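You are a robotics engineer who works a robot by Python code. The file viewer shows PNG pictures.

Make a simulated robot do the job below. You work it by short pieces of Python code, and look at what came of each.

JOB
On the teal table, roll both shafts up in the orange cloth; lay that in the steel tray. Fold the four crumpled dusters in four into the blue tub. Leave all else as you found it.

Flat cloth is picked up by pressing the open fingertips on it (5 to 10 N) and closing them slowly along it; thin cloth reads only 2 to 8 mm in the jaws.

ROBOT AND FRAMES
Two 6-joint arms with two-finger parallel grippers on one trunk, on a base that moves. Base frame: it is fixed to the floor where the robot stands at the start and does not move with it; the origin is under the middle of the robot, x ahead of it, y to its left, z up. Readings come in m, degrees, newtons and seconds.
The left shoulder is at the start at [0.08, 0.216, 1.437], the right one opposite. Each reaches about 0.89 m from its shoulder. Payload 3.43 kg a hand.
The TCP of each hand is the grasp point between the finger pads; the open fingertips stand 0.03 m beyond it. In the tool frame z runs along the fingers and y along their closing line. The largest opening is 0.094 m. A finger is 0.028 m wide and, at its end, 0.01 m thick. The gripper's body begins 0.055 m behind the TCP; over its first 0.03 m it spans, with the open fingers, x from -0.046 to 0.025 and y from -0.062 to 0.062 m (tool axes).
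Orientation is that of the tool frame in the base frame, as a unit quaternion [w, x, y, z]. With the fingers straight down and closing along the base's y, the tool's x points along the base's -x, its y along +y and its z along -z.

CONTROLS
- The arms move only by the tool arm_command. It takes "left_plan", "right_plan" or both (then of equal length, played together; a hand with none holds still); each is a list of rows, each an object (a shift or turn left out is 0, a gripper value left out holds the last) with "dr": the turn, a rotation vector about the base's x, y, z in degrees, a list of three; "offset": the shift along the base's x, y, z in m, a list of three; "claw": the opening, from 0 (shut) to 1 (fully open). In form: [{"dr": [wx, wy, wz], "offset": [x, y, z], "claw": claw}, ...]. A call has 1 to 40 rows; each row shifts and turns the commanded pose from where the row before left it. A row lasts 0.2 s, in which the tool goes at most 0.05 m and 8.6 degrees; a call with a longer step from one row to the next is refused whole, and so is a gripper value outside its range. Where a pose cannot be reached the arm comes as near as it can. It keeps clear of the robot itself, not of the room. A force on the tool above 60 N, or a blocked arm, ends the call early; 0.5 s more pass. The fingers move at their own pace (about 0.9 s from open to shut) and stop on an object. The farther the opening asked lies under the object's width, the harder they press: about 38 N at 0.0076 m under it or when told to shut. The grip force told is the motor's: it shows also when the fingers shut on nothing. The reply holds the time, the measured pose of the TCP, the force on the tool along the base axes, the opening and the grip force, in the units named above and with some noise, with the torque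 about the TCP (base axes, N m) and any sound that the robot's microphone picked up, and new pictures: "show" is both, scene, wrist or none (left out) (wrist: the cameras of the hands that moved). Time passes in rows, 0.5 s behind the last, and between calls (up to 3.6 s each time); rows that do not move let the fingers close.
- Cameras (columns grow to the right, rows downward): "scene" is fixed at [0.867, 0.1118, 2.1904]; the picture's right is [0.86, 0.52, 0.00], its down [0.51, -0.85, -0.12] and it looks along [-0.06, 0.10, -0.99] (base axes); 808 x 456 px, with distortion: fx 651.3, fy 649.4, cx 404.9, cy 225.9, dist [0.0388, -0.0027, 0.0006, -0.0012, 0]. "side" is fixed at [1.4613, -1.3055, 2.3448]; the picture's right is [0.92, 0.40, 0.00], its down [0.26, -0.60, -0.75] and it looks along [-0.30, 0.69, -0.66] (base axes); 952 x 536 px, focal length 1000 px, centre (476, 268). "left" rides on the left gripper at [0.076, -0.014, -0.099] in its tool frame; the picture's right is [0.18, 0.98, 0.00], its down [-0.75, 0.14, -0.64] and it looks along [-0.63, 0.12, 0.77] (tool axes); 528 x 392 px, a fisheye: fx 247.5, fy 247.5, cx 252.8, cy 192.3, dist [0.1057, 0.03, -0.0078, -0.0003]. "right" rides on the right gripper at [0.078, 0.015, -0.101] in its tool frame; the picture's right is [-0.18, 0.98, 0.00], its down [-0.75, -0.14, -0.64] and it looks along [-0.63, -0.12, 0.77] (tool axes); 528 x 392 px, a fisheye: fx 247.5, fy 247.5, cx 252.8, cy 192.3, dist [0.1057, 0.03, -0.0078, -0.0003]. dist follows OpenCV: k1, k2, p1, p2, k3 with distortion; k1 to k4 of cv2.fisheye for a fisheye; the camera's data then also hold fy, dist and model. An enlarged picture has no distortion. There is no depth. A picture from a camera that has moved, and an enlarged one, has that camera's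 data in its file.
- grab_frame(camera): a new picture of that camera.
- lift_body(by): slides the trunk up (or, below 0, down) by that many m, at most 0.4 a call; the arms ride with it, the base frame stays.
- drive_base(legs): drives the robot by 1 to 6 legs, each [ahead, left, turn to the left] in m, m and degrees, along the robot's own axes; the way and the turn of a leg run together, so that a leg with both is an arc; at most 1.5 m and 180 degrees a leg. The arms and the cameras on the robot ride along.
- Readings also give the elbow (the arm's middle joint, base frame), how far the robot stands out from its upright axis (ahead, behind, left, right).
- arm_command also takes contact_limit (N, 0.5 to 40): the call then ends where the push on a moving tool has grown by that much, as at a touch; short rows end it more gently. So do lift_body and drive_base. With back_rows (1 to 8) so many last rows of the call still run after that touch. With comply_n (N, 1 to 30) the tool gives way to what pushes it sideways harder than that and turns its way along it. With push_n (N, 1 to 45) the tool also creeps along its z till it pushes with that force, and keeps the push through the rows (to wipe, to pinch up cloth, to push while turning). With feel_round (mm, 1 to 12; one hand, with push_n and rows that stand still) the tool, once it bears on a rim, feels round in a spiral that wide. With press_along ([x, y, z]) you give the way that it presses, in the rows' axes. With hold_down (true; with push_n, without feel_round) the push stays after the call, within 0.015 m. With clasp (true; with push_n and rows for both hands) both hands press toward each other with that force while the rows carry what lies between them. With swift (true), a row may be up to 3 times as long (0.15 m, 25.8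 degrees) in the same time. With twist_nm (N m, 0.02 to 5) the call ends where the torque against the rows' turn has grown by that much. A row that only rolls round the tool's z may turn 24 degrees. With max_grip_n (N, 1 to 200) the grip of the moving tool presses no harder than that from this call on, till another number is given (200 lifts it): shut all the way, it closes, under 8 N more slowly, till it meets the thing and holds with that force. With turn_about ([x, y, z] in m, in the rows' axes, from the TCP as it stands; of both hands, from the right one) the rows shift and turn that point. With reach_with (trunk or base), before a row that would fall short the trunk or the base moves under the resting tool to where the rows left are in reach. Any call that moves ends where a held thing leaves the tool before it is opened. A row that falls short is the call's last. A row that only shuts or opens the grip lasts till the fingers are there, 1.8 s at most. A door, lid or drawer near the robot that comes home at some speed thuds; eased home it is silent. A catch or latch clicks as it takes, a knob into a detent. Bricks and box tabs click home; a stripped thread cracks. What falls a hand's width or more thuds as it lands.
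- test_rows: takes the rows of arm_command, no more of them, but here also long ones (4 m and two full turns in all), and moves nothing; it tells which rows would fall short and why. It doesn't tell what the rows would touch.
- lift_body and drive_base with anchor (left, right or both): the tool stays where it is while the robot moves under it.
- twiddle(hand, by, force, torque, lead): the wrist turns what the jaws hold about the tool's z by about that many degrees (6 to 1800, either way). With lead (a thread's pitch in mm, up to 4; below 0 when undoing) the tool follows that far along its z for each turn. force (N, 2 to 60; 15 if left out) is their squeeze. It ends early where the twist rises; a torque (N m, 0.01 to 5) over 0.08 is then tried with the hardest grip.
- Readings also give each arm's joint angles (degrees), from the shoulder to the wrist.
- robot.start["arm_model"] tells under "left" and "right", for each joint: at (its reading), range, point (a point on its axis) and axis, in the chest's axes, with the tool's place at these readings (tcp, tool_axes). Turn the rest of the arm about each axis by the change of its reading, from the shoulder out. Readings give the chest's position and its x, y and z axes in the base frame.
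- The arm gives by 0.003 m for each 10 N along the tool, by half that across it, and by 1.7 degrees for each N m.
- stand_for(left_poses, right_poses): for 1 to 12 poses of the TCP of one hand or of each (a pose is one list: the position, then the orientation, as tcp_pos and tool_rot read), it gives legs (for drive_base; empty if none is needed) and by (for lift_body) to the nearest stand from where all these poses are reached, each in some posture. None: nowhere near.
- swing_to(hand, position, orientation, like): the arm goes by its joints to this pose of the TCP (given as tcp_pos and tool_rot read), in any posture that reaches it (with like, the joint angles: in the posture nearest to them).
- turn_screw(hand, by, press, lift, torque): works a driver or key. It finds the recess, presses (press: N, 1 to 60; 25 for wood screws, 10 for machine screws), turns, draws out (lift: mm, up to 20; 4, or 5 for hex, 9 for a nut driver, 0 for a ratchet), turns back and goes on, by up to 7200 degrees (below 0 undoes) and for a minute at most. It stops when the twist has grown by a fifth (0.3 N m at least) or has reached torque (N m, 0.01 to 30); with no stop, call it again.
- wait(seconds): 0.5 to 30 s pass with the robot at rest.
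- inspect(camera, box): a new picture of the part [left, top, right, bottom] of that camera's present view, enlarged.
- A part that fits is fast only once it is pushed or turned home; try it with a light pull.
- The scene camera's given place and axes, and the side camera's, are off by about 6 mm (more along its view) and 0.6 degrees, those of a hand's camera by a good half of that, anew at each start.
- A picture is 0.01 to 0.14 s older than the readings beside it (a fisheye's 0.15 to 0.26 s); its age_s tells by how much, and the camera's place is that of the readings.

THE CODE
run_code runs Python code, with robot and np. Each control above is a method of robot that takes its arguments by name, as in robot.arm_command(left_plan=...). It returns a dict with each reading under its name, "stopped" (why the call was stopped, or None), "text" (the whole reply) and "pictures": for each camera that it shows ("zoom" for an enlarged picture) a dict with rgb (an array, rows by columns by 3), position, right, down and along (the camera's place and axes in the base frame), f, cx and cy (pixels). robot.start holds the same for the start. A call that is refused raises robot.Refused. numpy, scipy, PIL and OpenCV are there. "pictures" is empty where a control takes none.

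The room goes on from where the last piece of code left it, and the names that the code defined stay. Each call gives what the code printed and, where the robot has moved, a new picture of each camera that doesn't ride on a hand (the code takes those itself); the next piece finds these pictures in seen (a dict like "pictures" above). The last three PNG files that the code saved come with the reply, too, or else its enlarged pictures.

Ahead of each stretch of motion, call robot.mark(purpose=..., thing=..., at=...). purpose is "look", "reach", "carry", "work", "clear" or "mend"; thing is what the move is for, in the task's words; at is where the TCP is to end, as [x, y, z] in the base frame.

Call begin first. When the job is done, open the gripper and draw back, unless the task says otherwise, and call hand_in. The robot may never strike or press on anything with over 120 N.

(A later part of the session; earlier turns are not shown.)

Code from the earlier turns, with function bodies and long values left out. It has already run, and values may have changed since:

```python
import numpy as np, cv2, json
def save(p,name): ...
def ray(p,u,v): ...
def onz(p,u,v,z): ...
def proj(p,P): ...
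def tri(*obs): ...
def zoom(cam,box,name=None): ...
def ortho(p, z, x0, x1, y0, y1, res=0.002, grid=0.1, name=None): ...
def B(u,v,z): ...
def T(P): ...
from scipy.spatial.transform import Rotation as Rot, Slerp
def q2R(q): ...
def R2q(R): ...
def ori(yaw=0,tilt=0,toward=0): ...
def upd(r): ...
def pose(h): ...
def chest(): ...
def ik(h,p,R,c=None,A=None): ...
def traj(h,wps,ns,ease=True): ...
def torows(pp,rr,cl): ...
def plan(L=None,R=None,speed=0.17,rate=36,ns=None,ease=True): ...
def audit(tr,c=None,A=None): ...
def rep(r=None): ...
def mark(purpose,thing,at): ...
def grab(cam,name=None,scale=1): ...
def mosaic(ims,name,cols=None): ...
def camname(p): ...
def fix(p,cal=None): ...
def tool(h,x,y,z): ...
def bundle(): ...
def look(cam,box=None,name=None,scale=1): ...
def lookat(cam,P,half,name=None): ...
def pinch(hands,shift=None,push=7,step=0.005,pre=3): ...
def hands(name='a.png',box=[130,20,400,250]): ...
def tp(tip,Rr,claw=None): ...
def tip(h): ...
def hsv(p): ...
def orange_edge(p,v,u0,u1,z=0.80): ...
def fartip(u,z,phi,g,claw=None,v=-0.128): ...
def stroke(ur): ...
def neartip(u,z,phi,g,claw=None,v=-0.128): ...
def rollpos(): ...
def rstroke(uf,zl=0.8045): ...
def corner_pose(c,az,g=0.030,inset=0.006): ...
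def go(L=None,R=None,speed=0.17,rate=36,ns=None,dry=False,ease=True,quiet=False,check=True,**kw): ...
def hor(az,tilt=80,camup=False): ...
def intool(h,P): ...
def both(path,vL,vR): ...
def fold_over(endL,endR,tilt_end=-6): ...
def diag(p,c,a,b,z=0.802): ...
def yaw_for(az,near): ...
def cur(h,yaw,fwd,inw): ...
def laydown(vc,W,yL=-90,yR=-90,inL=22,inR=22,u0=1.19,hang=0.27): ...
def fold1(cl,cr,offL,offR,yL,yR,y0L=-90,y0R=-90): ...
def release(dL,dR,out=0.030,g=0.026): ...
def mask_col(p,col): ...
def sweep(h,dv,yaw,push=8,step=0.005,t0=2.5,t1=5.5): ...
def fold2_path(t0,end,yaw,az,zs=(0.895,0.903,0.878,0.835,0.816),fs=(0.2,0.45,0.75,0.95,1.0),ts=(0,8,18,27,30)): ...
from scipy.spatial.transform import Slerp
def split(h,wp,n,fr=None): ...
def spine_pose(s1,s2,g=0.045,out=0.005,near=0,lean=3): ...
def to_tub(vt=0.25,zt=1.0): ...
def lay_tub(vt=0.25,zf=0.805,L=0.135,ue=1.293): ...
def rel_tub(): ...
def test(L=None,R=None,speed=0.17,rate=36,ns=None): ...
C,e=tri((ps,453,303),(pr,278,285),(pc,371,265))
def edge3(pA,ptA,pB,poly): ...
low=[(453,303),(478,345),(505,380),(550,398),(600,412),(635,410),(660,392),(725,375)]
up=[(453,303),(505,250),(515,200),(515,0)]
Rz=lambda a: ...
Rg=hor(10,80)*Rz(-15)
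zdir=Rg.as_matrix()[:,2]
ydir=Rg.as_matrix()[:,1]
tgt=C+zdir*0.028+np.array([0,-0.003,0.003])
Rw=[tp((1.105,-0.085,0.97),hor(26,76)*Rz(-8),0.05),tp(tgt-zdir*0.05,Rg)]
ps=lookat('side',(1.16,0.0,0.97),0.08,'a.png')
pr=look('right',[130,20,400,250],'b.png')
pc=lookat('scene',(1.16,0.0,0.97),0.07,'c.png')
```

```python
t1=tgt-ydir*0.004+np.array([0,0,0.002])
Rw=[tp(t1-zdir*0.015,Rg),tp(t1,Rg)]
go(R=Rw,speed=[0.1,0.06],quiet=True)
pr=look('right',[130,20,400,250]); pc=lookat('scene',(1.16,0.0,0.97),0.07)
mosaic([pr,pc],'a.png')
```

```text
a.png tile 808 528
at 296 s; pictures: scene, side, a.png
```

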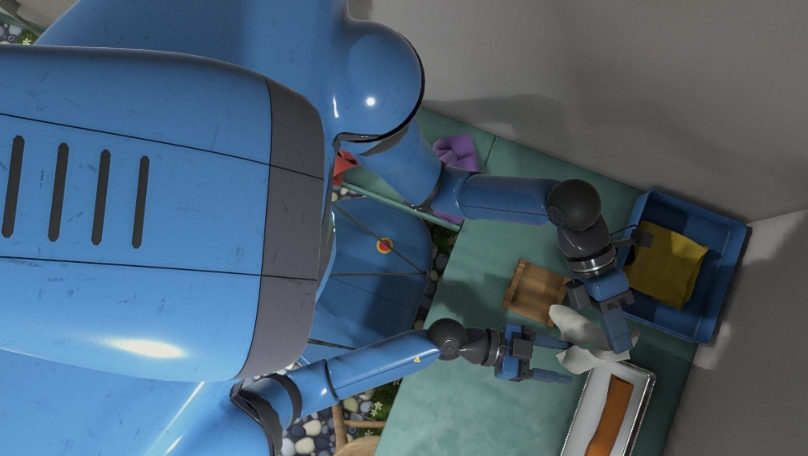

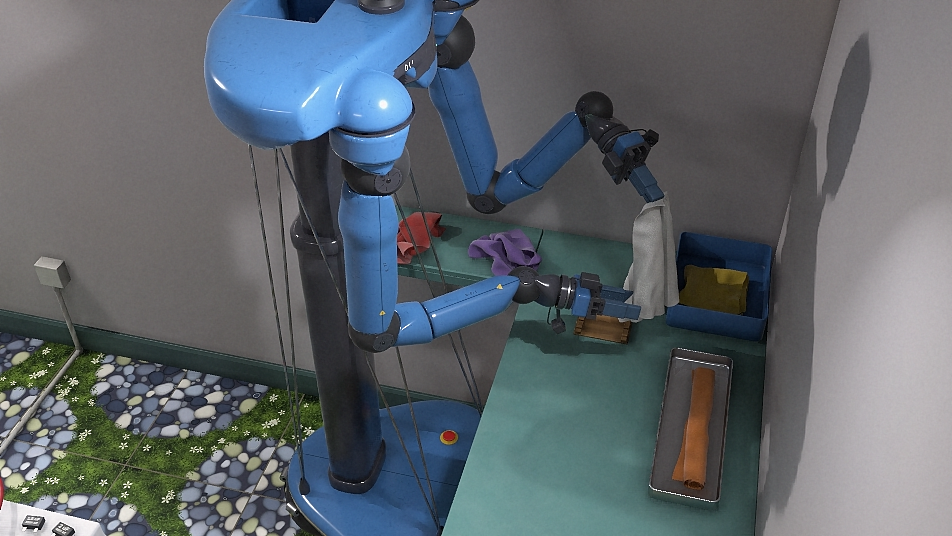

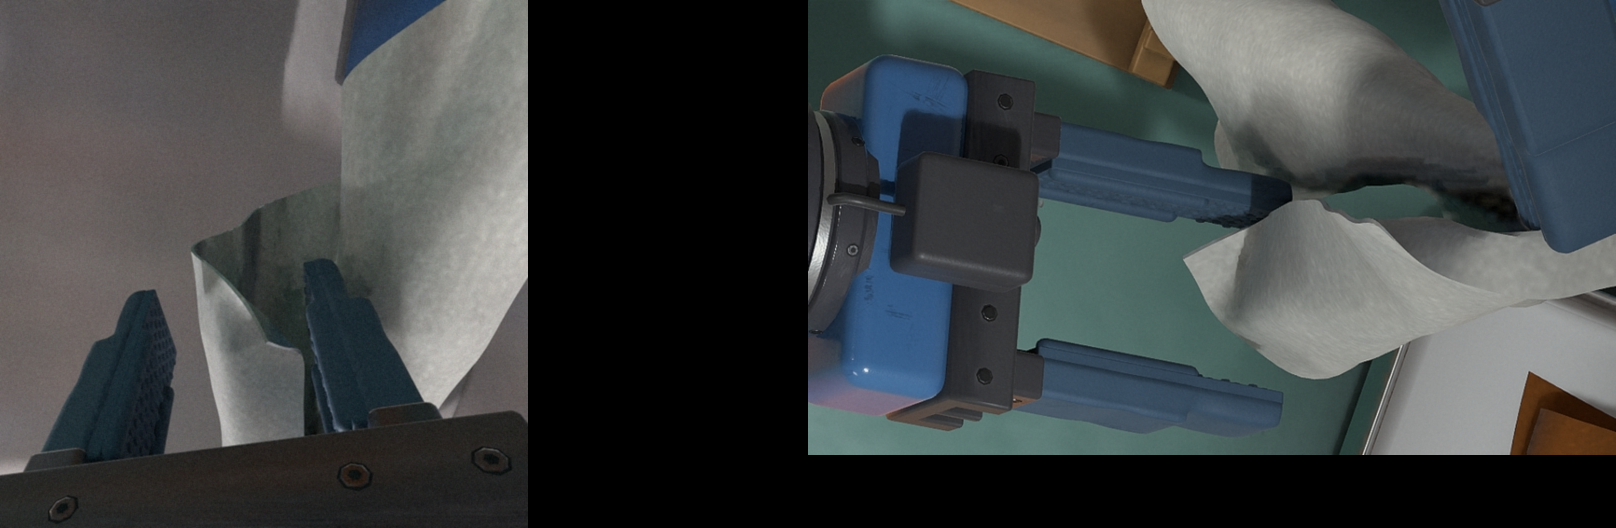

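```python
t2=t1+zdir*0.003
go(R=[tp(t2,Rg,0.025),tp(t2,Rg,0.0),tp(t2,Rg)],ns=[2,2,2])
pr=look('right',[130,20,400,250]); pc=lookat('scene',(1.16,0.0,0.97),0.07)
mosaic([pr,pc],'a.png')
pl=look('left',[130,20,400,300],'b.png')
```

```text
left [1.1694 0.0506 1.2116] z [ 0.65 -0.68 -0.34] F [1.7 1.1 1.1] gap 0.0022 grip 23.0
right [ 1.1551 -0.0211  0.9751] z [ 0.97  0.17 -0.17] F [-3.9  1.7  5.5] gap 0.0026 grip 38.3
  > right joints allow a turn about the tool's z of: [120.0, -220.0]
a.png tile 808 528
at 298 s; pictures: scene, side, a.png, b.png
```

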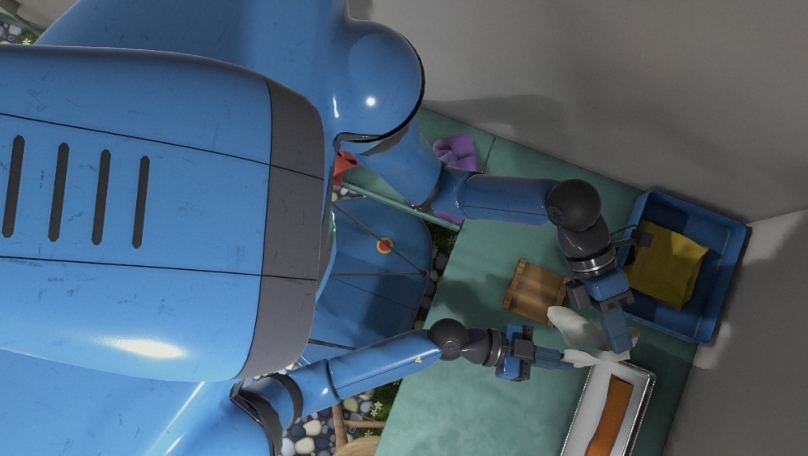

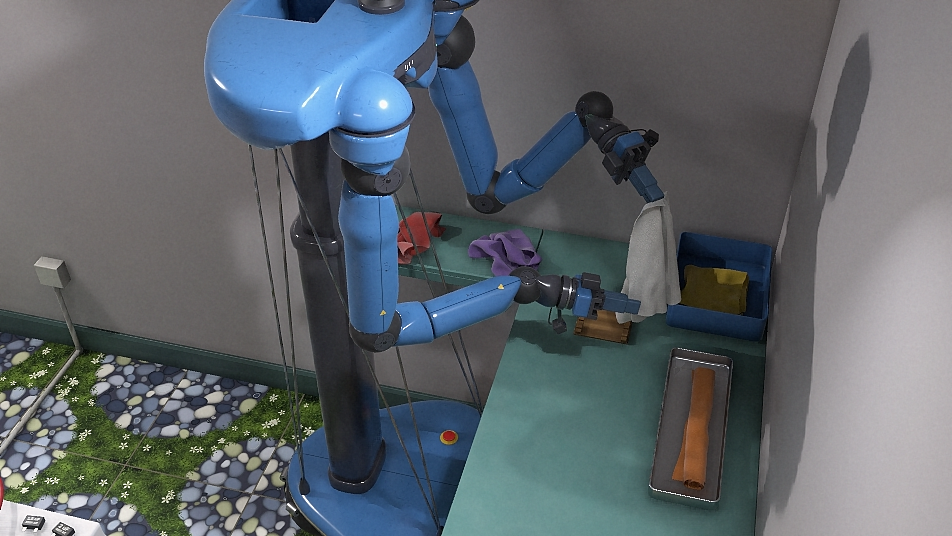

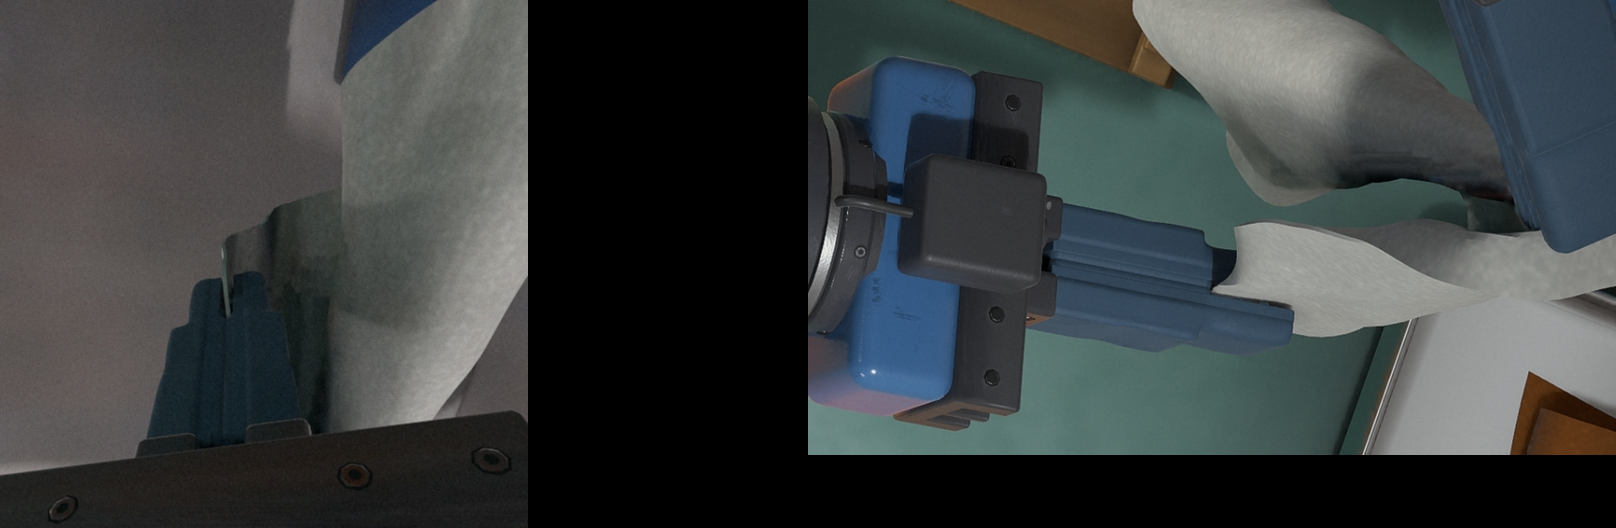

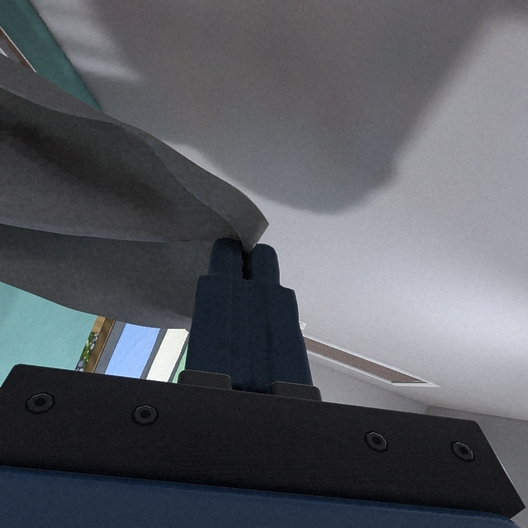

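```python
def blend(h,R1,fs):
    S=Slerp([0,1],Rot.concatenate([pose(h)[1],R1])); return [S(f) for f in fs]
def curtain(vc=-0.165,W=0.24,yL=-90,yR=90,z=1.108):
    tl,tr_=tip('left'),tip('right')
    RL=blend('left',cur('left',yL,46,22),[0.25,0.65,1]); RR=blend('right',cur('right',yR,46,22),[0.35,0.72,1])
    eL=np.array([1.19,vc+W/2,z]); eR=np.array([1.19,vc-W/2,z])
    L=[tp(tl+(eL-tl)*np.array([f,f,g]),R_) for f,g,R_ in zip((0.4,0.8,1),(0.12,0.62,1),RL)]
    R=[tp(tr_+(eR-tr_)*np.array([f,f,g]),R_) for f,g,R_ in zip((0.42,0.82,1),(0.42,0.85,1),RR)]
    return L,R
Lw,Rw=curtain(); test(Lw,Rw,0.15)
tr,n_=plan(Lw,Rw,0.15,36,None,True)
print([round(float(np.linalg.norm((a+ra.apply([0,0,0.03]))-(b+rb.apply([0,0,0.03])))),3) for a,ra,b,rb in zip(tr['left'][0],tr['left'][1],tr['right'][0],tr['right'][1])])
mark('work','grey duster',Rw[-1][0])
go(L=Lw,R=Rw,speed=[0.15,0.15,0.1])
pl,pr=hands('b.png',[100,0,430,300])
ps=lookat('side',(1.19,-0.165,0.98),0.2,'a.png')
```

```text
[5 5 3] 13 every row is in reach
left jmin [ -25.    8.  130.    3.  -89. -115.] jmax [  1.   9. 138.  44. -85. -73.] jend [-25.   9. 130.   3. -89. -73.] elbow vmax 0.186 zmin 1.043 wrist vmax 0.189 cam vmax 0.174 zmin 1.161
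right jmin [ -40.  -17.  103.  -67. -100. -102.] jmax [ 23.   8. 133.  39. -26.  54.] jend [  23.    8.  131.   38. -100. -102.] elbow vmax -0.243 zmin 1.033 wrist vmax -0.057 cam vmax -0.046 zmin 0.915
[0.236, 0.229, 0.221, 0.215, 0.21, 0.207, 0.205, 0.203, 0.204, 0.208, 0.214, 0.222, 0.232, 0.24]
left [ 1.1705 -0.035   1.1274] z [ 0.67 -0.38 -0.64] F [ 1.  -4.7  1.6] gap 0.0022 grip 22.9
right [ 1.1708 -0.2958  1.1267] z [ 0.67  0.37 -0.64] F [-1.1  6.7  2.8] gap 0.0024 grip 38.1
  > left joints allow a turn about the tool's z of: [100.0, -240.0]
  > right joints allow a turn about the tool's z of: [270.0, -70.0]
b.png tile 528 528
at 302 s; pictures: scene, side, b.png, a.png
```

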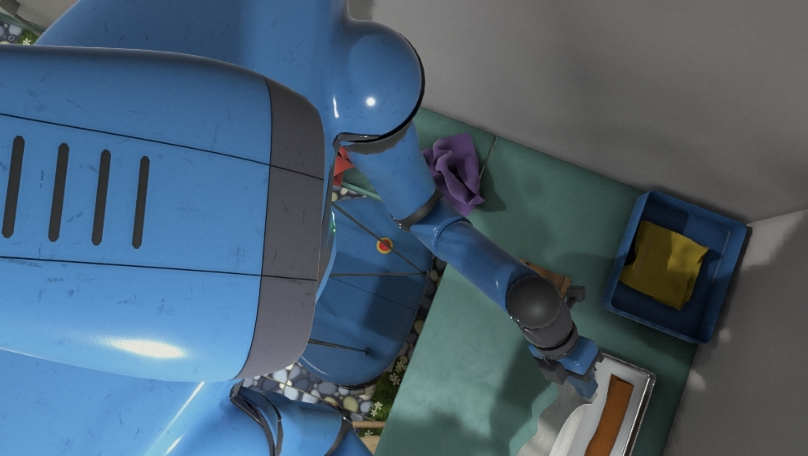

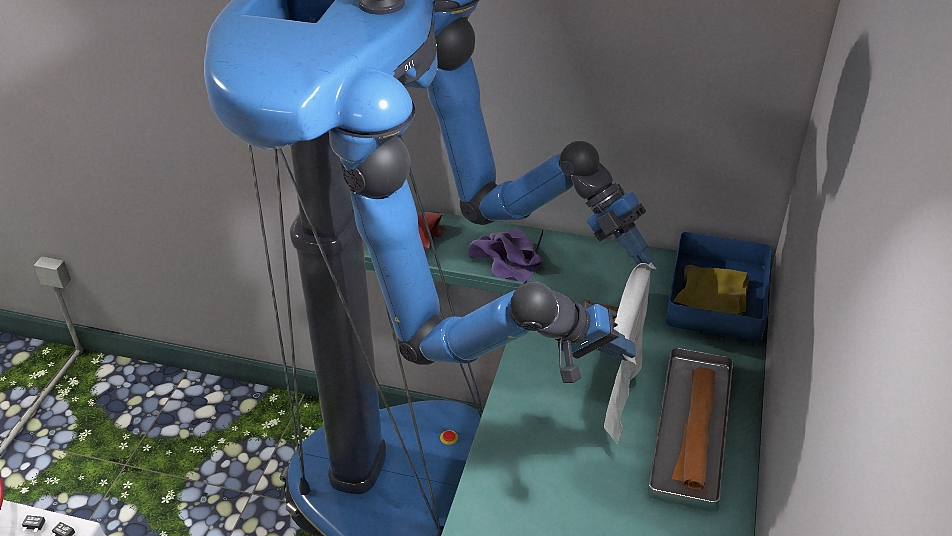

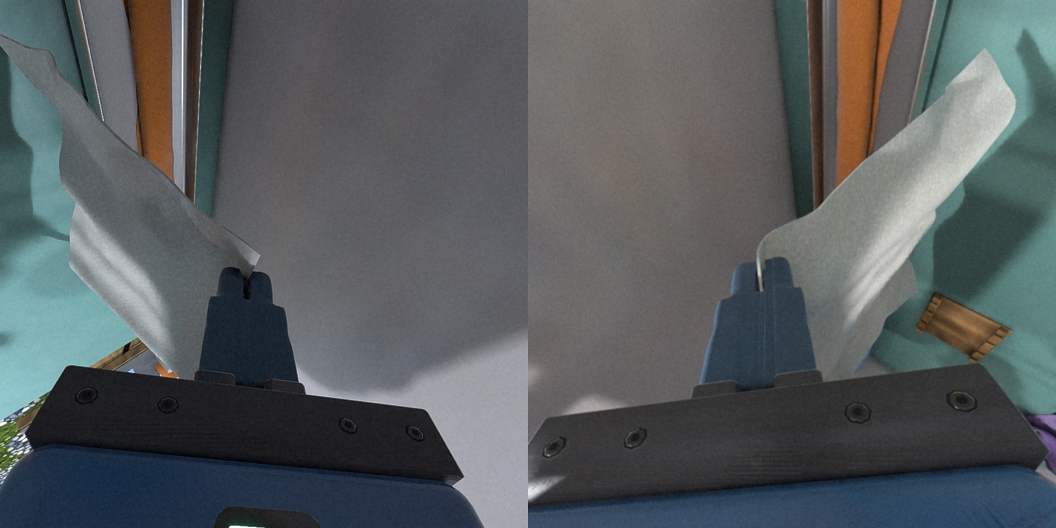

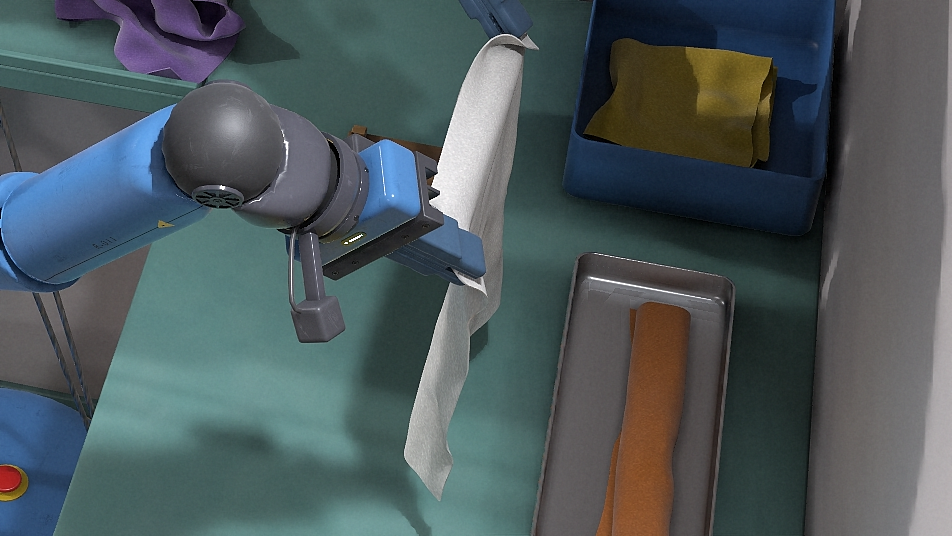

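```python
pl=look('left'); pr=look('right'); mosaic([cv2.resize(np.asarray(pl['rgb']),None,fx=1.6,fy=1.6,interpolation=cv2.INTER_CUBIC),cv2.resize(np.asarray(pr['rgb']),None,fx=1.6,fy=1.6,interpolation=cv2.INTER_CUBIC)],'b.png')
ps=lookat('side',(1.19,-0.06,1.09),0.05,'a.png')
pc=lookat('scene',(1.19,-0.08,1.0),0.09,'c.png')
```

```text
b.png tile 845 627
at 304 s; pictures: b.png, a.png, c.png
```

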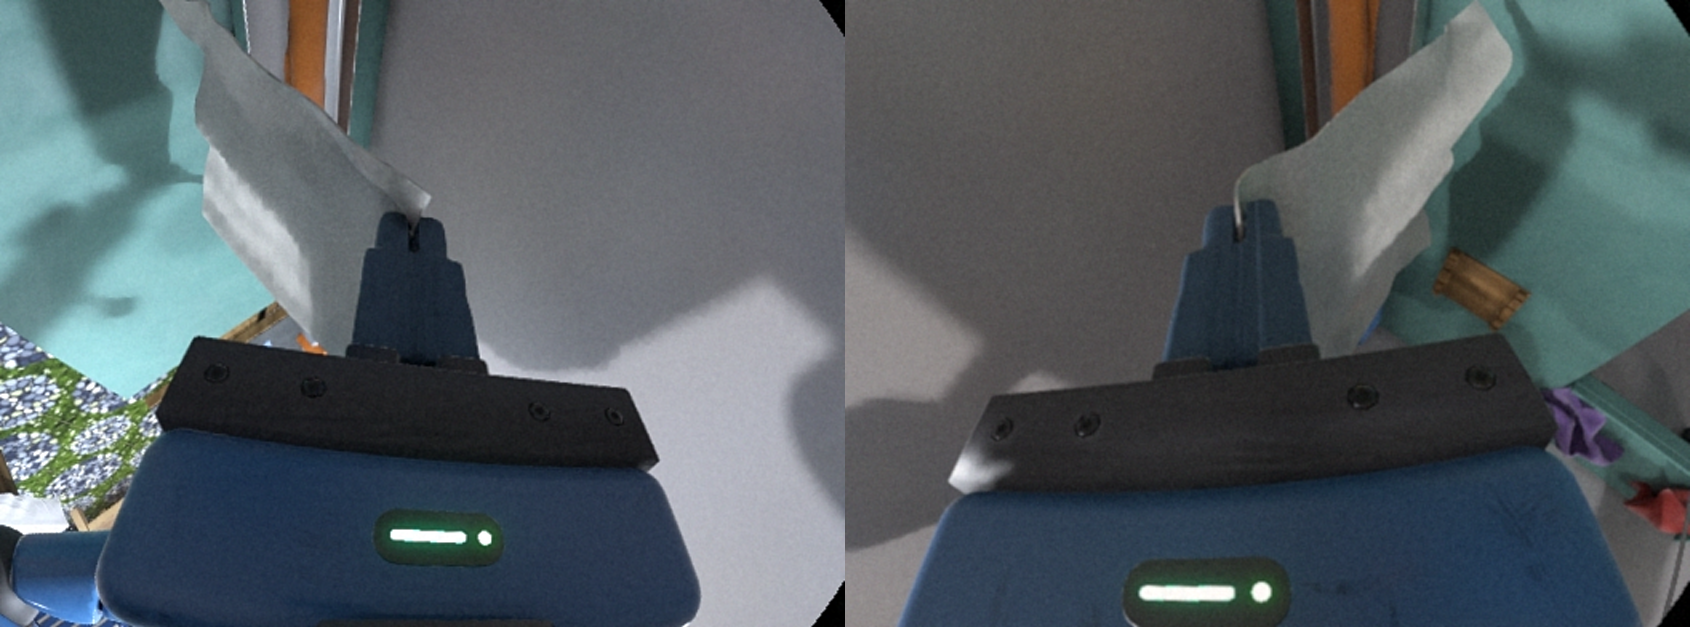

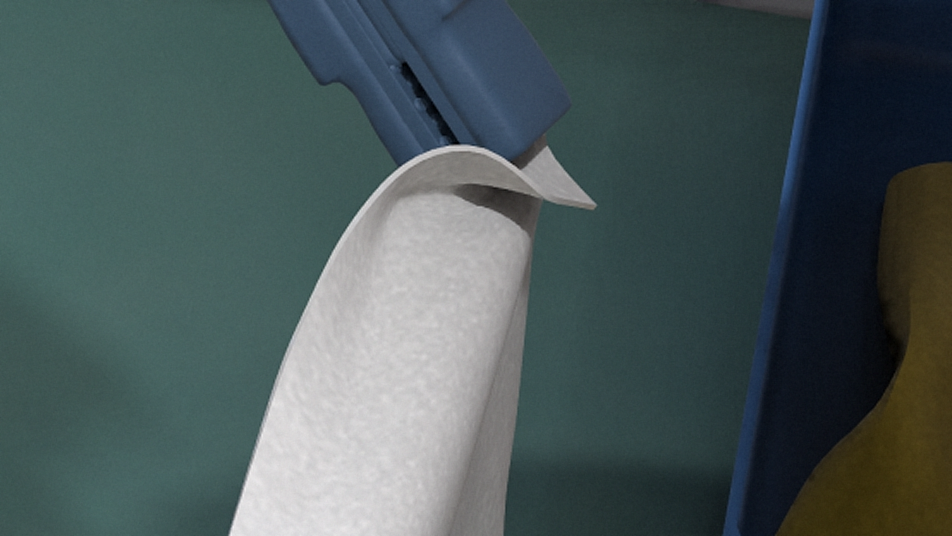

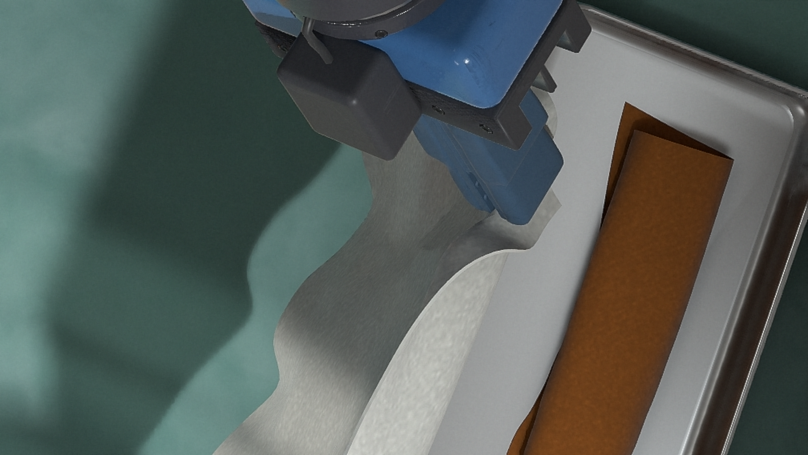

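```python
Lw,Rw=laydown(-0.165,0.229,yL=-90,yR=90,hang=0.264)
test(Lw,Rw,0.14)
mark('work','grey duster',Rw[-1][0])
go(L=Lw,R=Rw,speed=0.14)
pl,pr=hands('b.png',[60,0,460,330])
ps=lookat('side',(1.12,-0.165,0.85),0.16,'a.png')
pc=lookat('scene',(1.12,-0.1,0.82),0.14,'c.png')
```

```text
[2 3 3 3] 11 every row is in reach
left jmin [-35. -14. 126.   2. -88. -73.] jmax [-25.   9. 130.   5. -79. -60.] jend [-35. -14. 126.   5. -80. -60.] elbow vmax 0.213 zmin 1.033 wrist vmax 0.043 cam vmax 0.073 zmin 0.999
right jmin [  22.  -16.  128.   31. -100. -116.] jmax [  30.    8.  131.   38.  -96. -102.] jend [  30.  -16.  128.   31. -100. -116.] elbow vmax -0.214 zmin 1.033 wrist vmax -0.368 cam vmax -0.401 zmin 0.999
left [ 1.0231 -0.0379  0.9462] z [ 0.38 -0.37 -0.85] F [ 1.  -1.   0.4] gap 0.0022 grip 22.9
right [ 1.0228 -0.2908  0.9466] z [ 0.38  0.37 -0.85] F [-1.8  0.6  4.3] gap 0.0022 grip 38.2
  > left joints allow a turn about the tool's z of: [110.0, -230.0]
  > right joints allow a turn about the tool's z of: [280.0, -50.0]
b.png tile 528 528
at 307 s; pictures: scene, side, b.png, a.png, c.png
```

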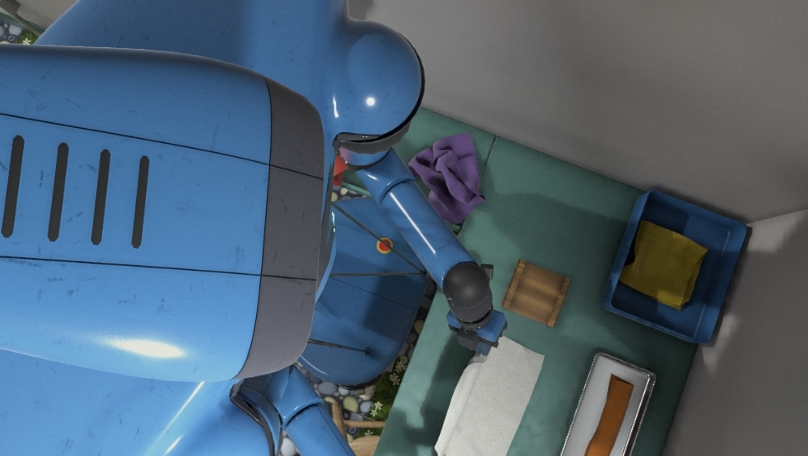

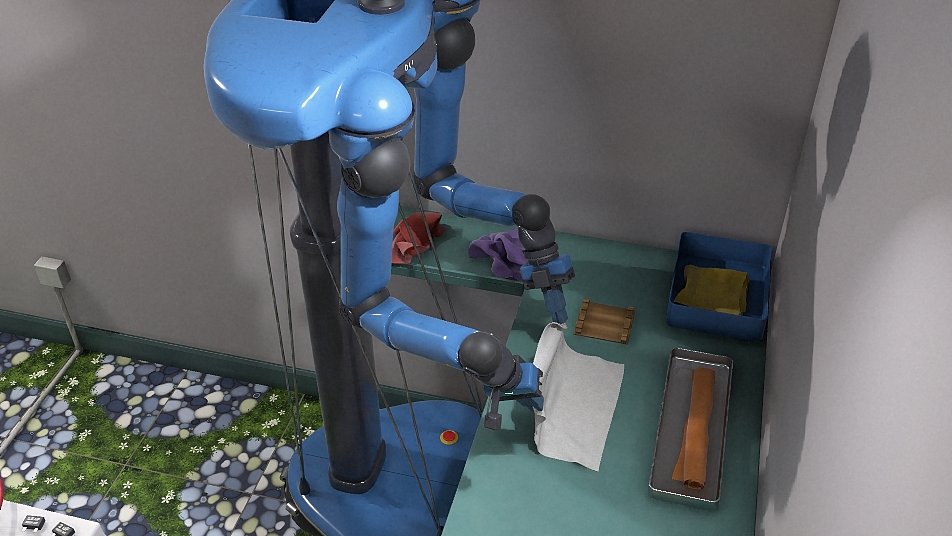

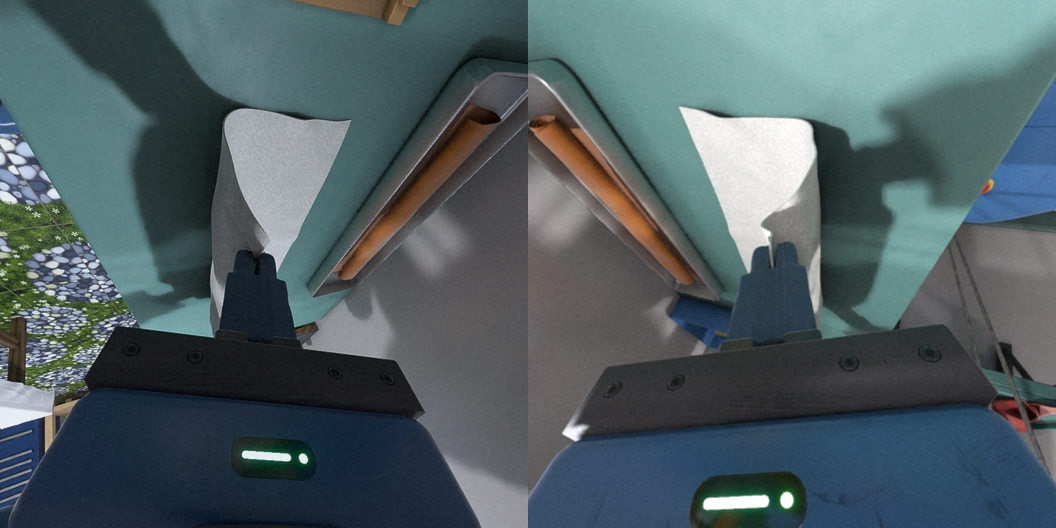

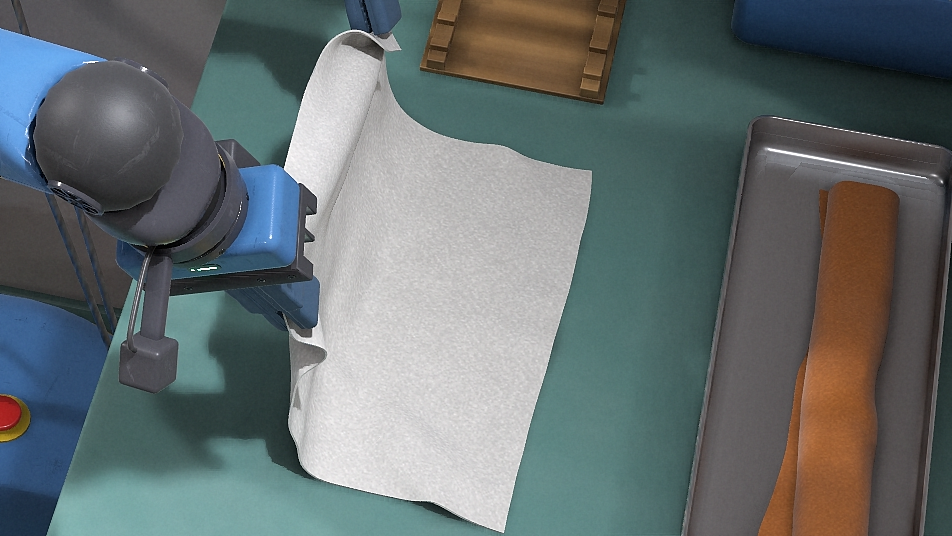

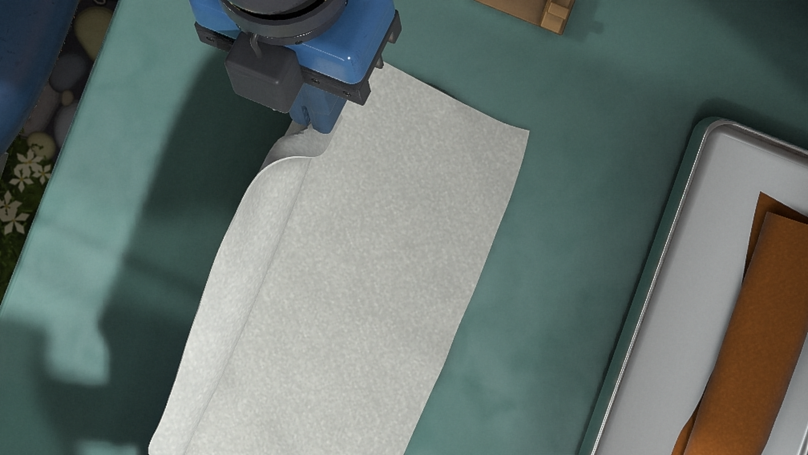

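```python
cl,e1=tri((ps,591,171),(pl,350,121),(pc,529,130)); cr,e2=tri((ps,504,532),(pr,680-528,107)); print(cl,e1,cr,e2,np.linalg.norm(cl-cr))
def fold1(cl,cr,offL,offR,yL,yR,y0L=-90,y0R=90,fws=(12,-2,-8,-8)):
    e=(cl-cr); e[2]=0; e/=np.linalg.norm(e); n=np.array([e[1],-e[0],0])   # n: away from the robot
    out=[]
    for h,c,off,y0,y1,sg in (('left',cl,offL,y0L,yL,-1),('right',cr,offR,y0R,yR,1)):
        end=c-n*off[0]+sg*e*off[1]; t0=tip(h); w=[]
        for (f,z,iw,k),fw in zip(((0.32,0.915,18,0.15),(0.70,0.872,11,0.55),(0.94,0.828,5,0.9),(1.0,0.808,3,1.0)),fws):
            q=t0+(end-t0)*f; q[2]=z; w.append(tp(q,cur(h,y0+(y1-y0)*k,fw,iw)))
        out.append(w)
    return out
Lw,Rw=fold1(cl,cr,(0.030,0.033),(0.024,0.026),-55,55); test(Lw,Rw,0.12); print(Lw[-1][0],Rw[-1][0])
```

```text
[ 1.1713 -0.019   0.7995] 0.000496562823809037 [ 1.1638 -0.3103  0.7994] 2.3251561168951502e-05 0.2913907559240017
[3 4 3 1] 11 every row is in reach
left jmin [ -35.  -14.   67.    6. -103.  -60.] jmax [-27.  23. 126.  11. -80. -28.] jend [-27.  23.  67.   6. -96. -28.] elbow vmax 0.213 zmin 1.033 wrist vmax 0.039 cam vmax 0.070 zmin 0.940
right jmin [   7.  -16.   81.    2. -112. -116.] jmax [  30.   14.  128.   31. -100.  -61.] jend [   7.   14.   81.    2. -103.  -61.] elbow vmax -0.214 zmin 1.033 wrist vmax -0.296 cam vmax -0.346 zmin 0.943
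[ 1.1446 -0.0497  0.8377] [ 1.1447 -0.2853  0.8377]
at 307 s; pictures: scene, side
```

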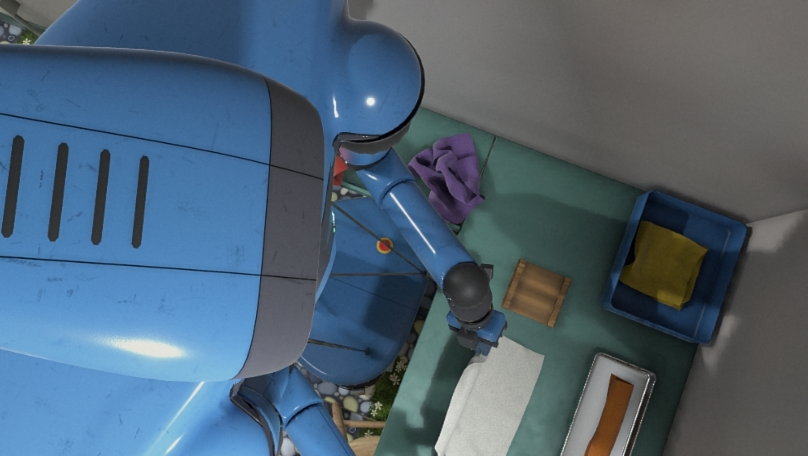

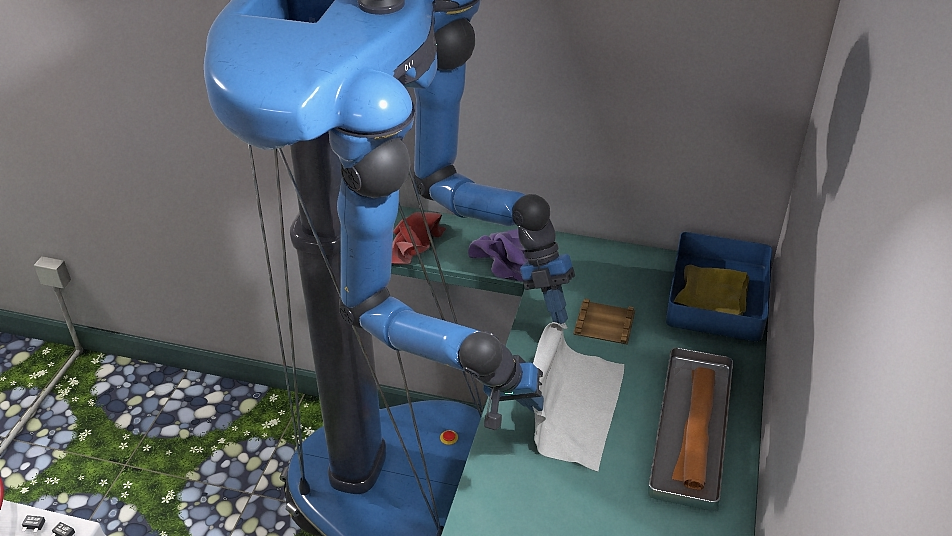

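```python
mark('work','grey duster',Rw[-1][0])
go(L=Lw,R=Rw,speed=0.12)
pl,pr=hands('b.png',[100,20,430,300])
ps=lookat('side',(1.12,-0.165,0.83),0.14,'a.png')
pc=lookat('scene',(1.12,-0.12,0.82),0.14,'c.png')
```

```text
left [ 1.1449 -0.0507  0.8385] z [-0.14 -0.04 -0.99] F [ 0.7 -2.2  1.9] gap 0.0022 grip 23.4
right [ 1.1438 -0.2853  0.8381] z [-0.14  0.06 -0.99] F [-1.7  1.4  1.9] gap 0.0022 grip 37.6
  > left joints allow a turn about the tool's z of: [140.0, -200.0]
  > right joints allow a turn about the tool's z of: [230.0, -110.0]
b.png tile 528 528
at 310 s; pictures: scene, side, b.png, a.png, c.png
```

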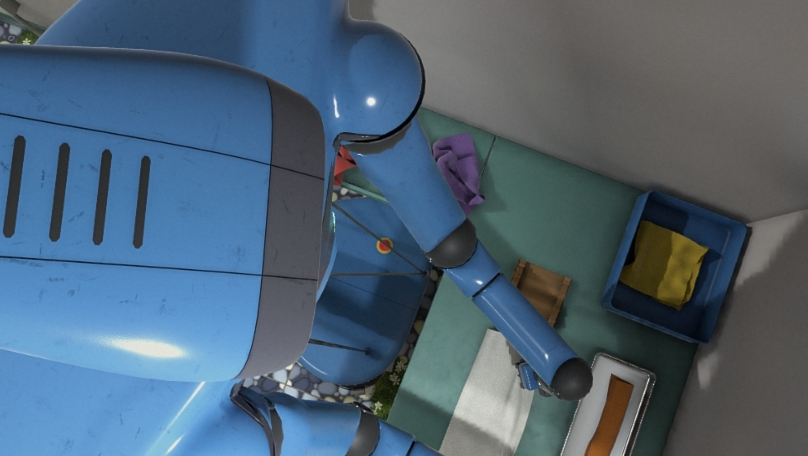

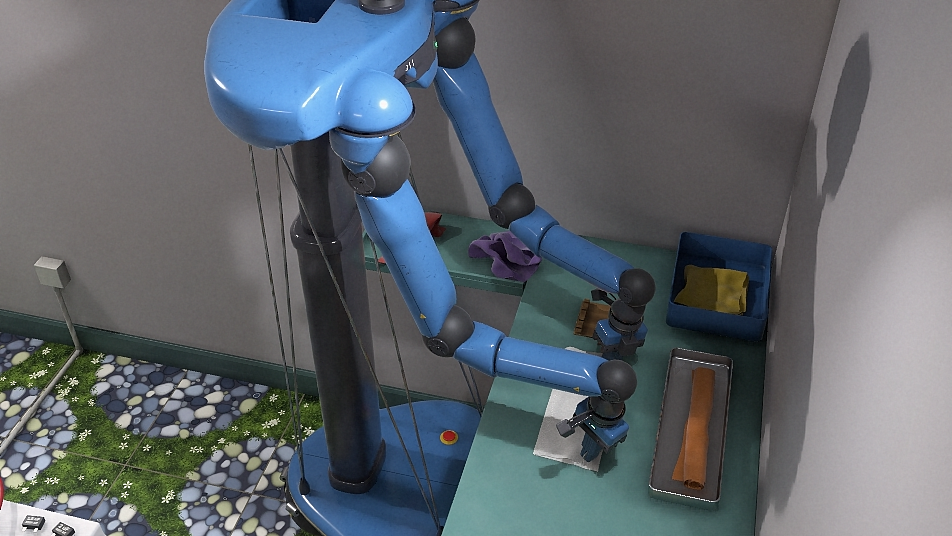

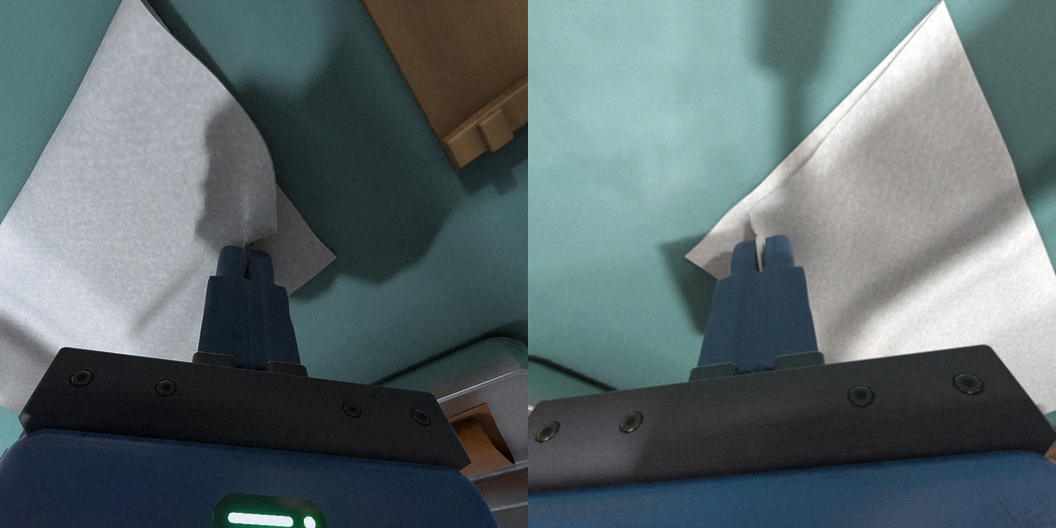

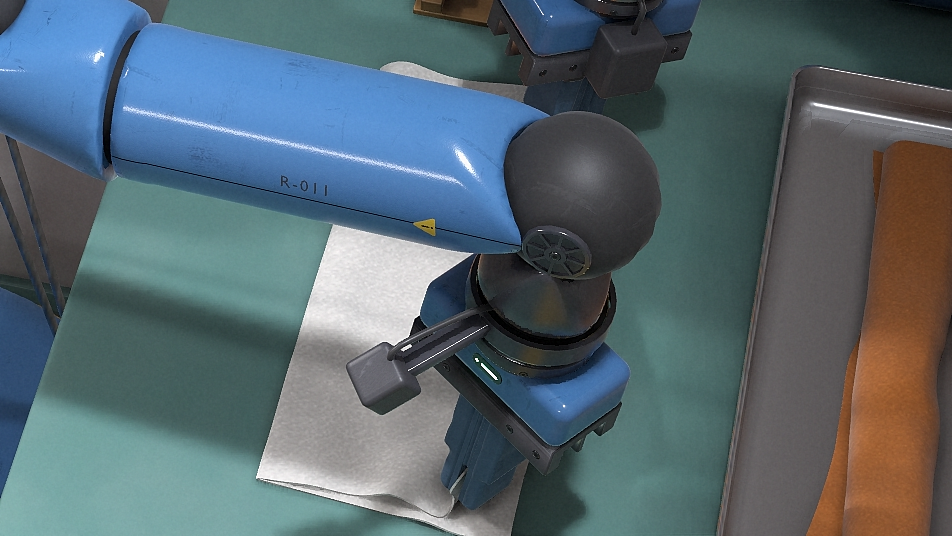

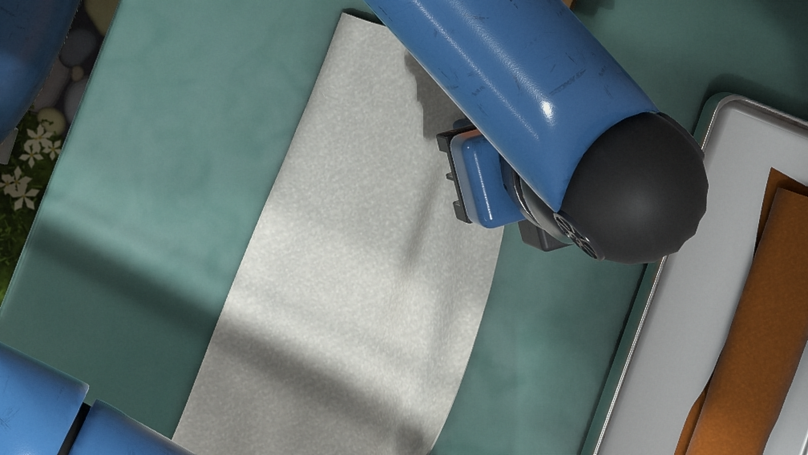

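```python
Lw,Rw=release((1,0.85),(1,-0.9))
Lw+=[tp((1.15,0.01,0.865),ori(-45)),tp((1.08,0.125,0.885),ori(-20),0.045)]
Rw+=[tp((1.15,-0.325,0.85),ori(38)),tp((1.10,-0.315,0.87),ori(0,2.5,90),0.05)]
test(Lw,Rw,0.12,ns=[3,1,2,3,5])
mark('clear','grey duster',Rw[-1][0])
go(L=Lw,R=Rw,ns=[3,1,2,3,5])
pr=look('right',[60,0,460,330],'b.png')
ps=lookat('side',(1.10,-0.165,0.81),0.14,'a.png')
pc=lookat('scene',(1.10,-0.12,0.81),0.14,'c.png')
```

```text
[3 1 2 3 5] 14 every row is in reach
left jmin [ -27.    1.   64.    0. -112.  -31.] jmax [-10.  26. 111.   6. -96. -10.] jend [ -10.    1.  111.    0. -112.  -10.] elbow vmax 0.177 zmin 1.036 wrist vmax 0.125 cam vmax 0.138 zmin 0.942
right jmin [   7.    4.   76.   -0. -109.  -63.] jmax [  12.   18.  105.    3. -102.  -11.] jend [  12.    4.  105.    3. -109.  -11.] elbow vmax -0.260 zmin 1.038 wrist vmax -0.297 cam vmax -0.306 zmin 0.943
left [1.0802 0.1263 0.9144] z [ 0.01 -0.   -1.  ] F [-1.1 -0.4  0.8] gap 0.0451 grip 0.0
right [ 1.1007 -0.3164  0.8999] z [ 0.    0.04 -1.  ] F [-0.1 -0.6  1.8] gap 0.0504 grip 0.0
  > left joints allow a turn about the tool's z of: [160.0, -180.0]
  > right joints allow a turn about the tool's z of: [180.0, -160.0]
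at 314 s; pictures: scene, side, b.png, a.png, c.png
```

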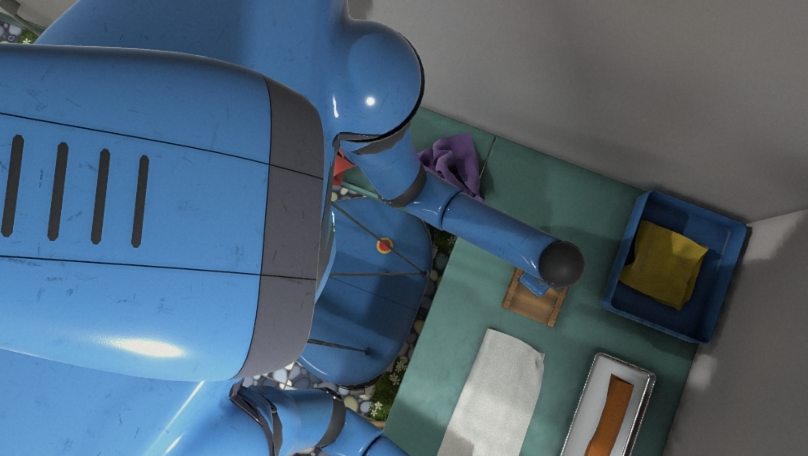

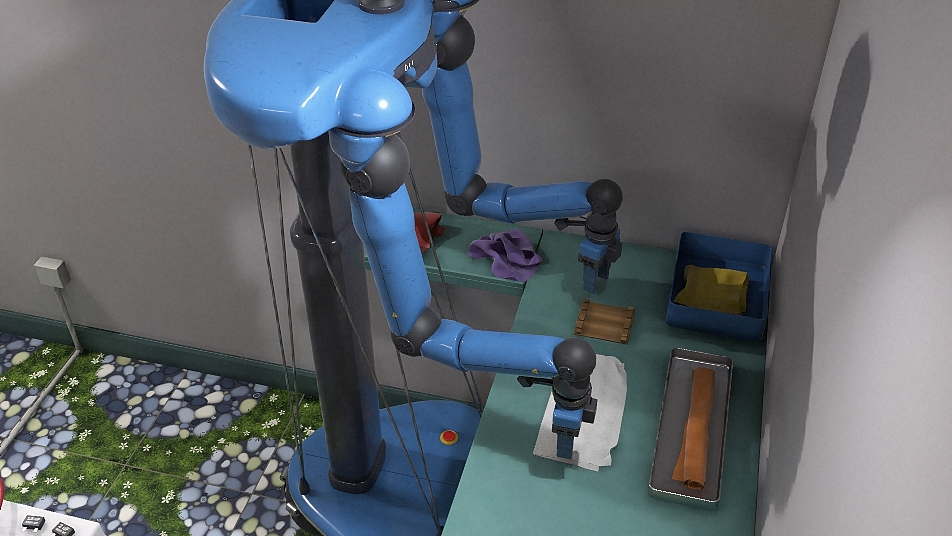

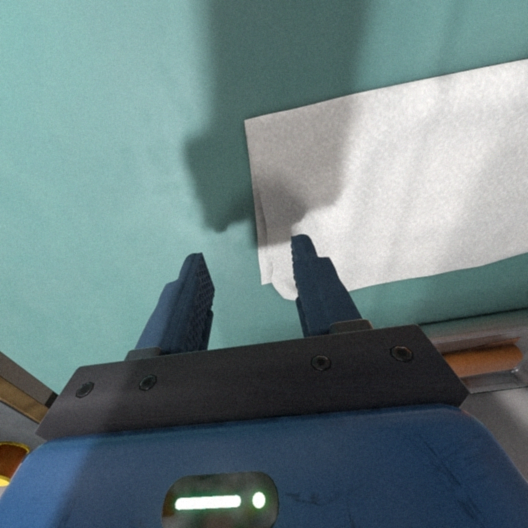

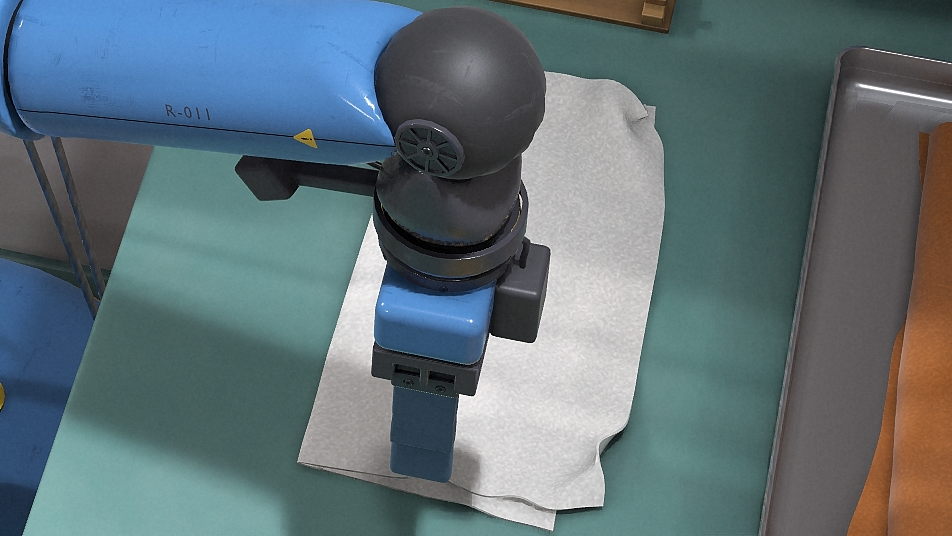

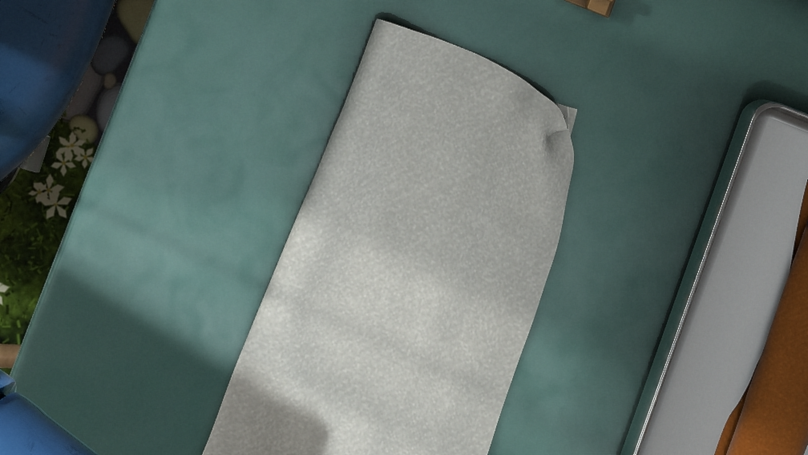

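```python
nl=onz(pc,376,19,0.806); fl=onz(pc,577,109,0.801); nr,e=tri((ps,298,462),(pr,245,120)); fr,e2=tri((ps,553,530),(pr,261,284)); frt=onz(ps,604,506,0.803)
print(nl,fl,nr,e,fr,e2,frt)
print(onz(ps,450,482,0.804),onz(ps,430,496,0.801),onz(pc,480,55,0.81),onz(pc,520,340,0.803))
```

```text
[ 1.0403 -0.0104  0.806 ] [ 1.1713 -0.016   0.801 ] [ 1.0343 -0.3034  0.8016] 0.0006784235905397646 [ 1.1633 -0.3131  0.8012] 0.0007822002050911573 [ 1.1856 -0.2931  0.803 ]
[ 1.1102 -0.2984  0.804 ] [ 1.102 -0.307  0.801] [ 1.1048 -0.0076  0.81  ] [ 1.1855 -0.1544  0.803 ]
at 314 s; pictures: none, as the robot has not moved
```

```python
ax=(nl+fl)/2-(nr+fr)/2; ax[2]=0; ax/=np.linalg.norm(ax); az=np.degrees(np.arctan2(ax[1],ax[0])); yaw=yaw_for(az,0); print(az,yaw)
edge=np.array([1.099,-0.307,0.8]); g=0.0504
c=edge+ax*(g/2-0.004); Rg=ori(yaw,2.5,az)
w=[tp((c[0],c[1],0.835),Rg),tp((c[0],c[1],0.808),Rg)]
mark('reach','grey duster',w[-1][0])
go(R=w,speed=[0.12,0.08],quiet=True)
pr0=look('right',[130,60,400,260])
sweep('right',ax,yaw)
pr=look('right',[130,60,400,260]); mosaic([pr0,pr],'b.png')
ps=lookat('side',(1.10,-0.27,0.81),0.07,'a.png')
```

```text
88.64516513337608 -1.3548348666239178
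left [1.0798 0.1256 0.9144] z [ 0.01 -0.   -1.  ] F [-1.1 -0.3  0.7] gap 0.0451 grip 0.2
right [ 1.1007 -0.2677  0.8312] z [ 0.   0.1 -1. ] F [-2.7 -2.3  6.5] gap 0.0097 grip 36.6
  > right joints allow a turn about the tool's z of: [170.0, -160.0]
b.png tile 528 528
at 319 s; pictures: scene, side, b.png, a.png
```

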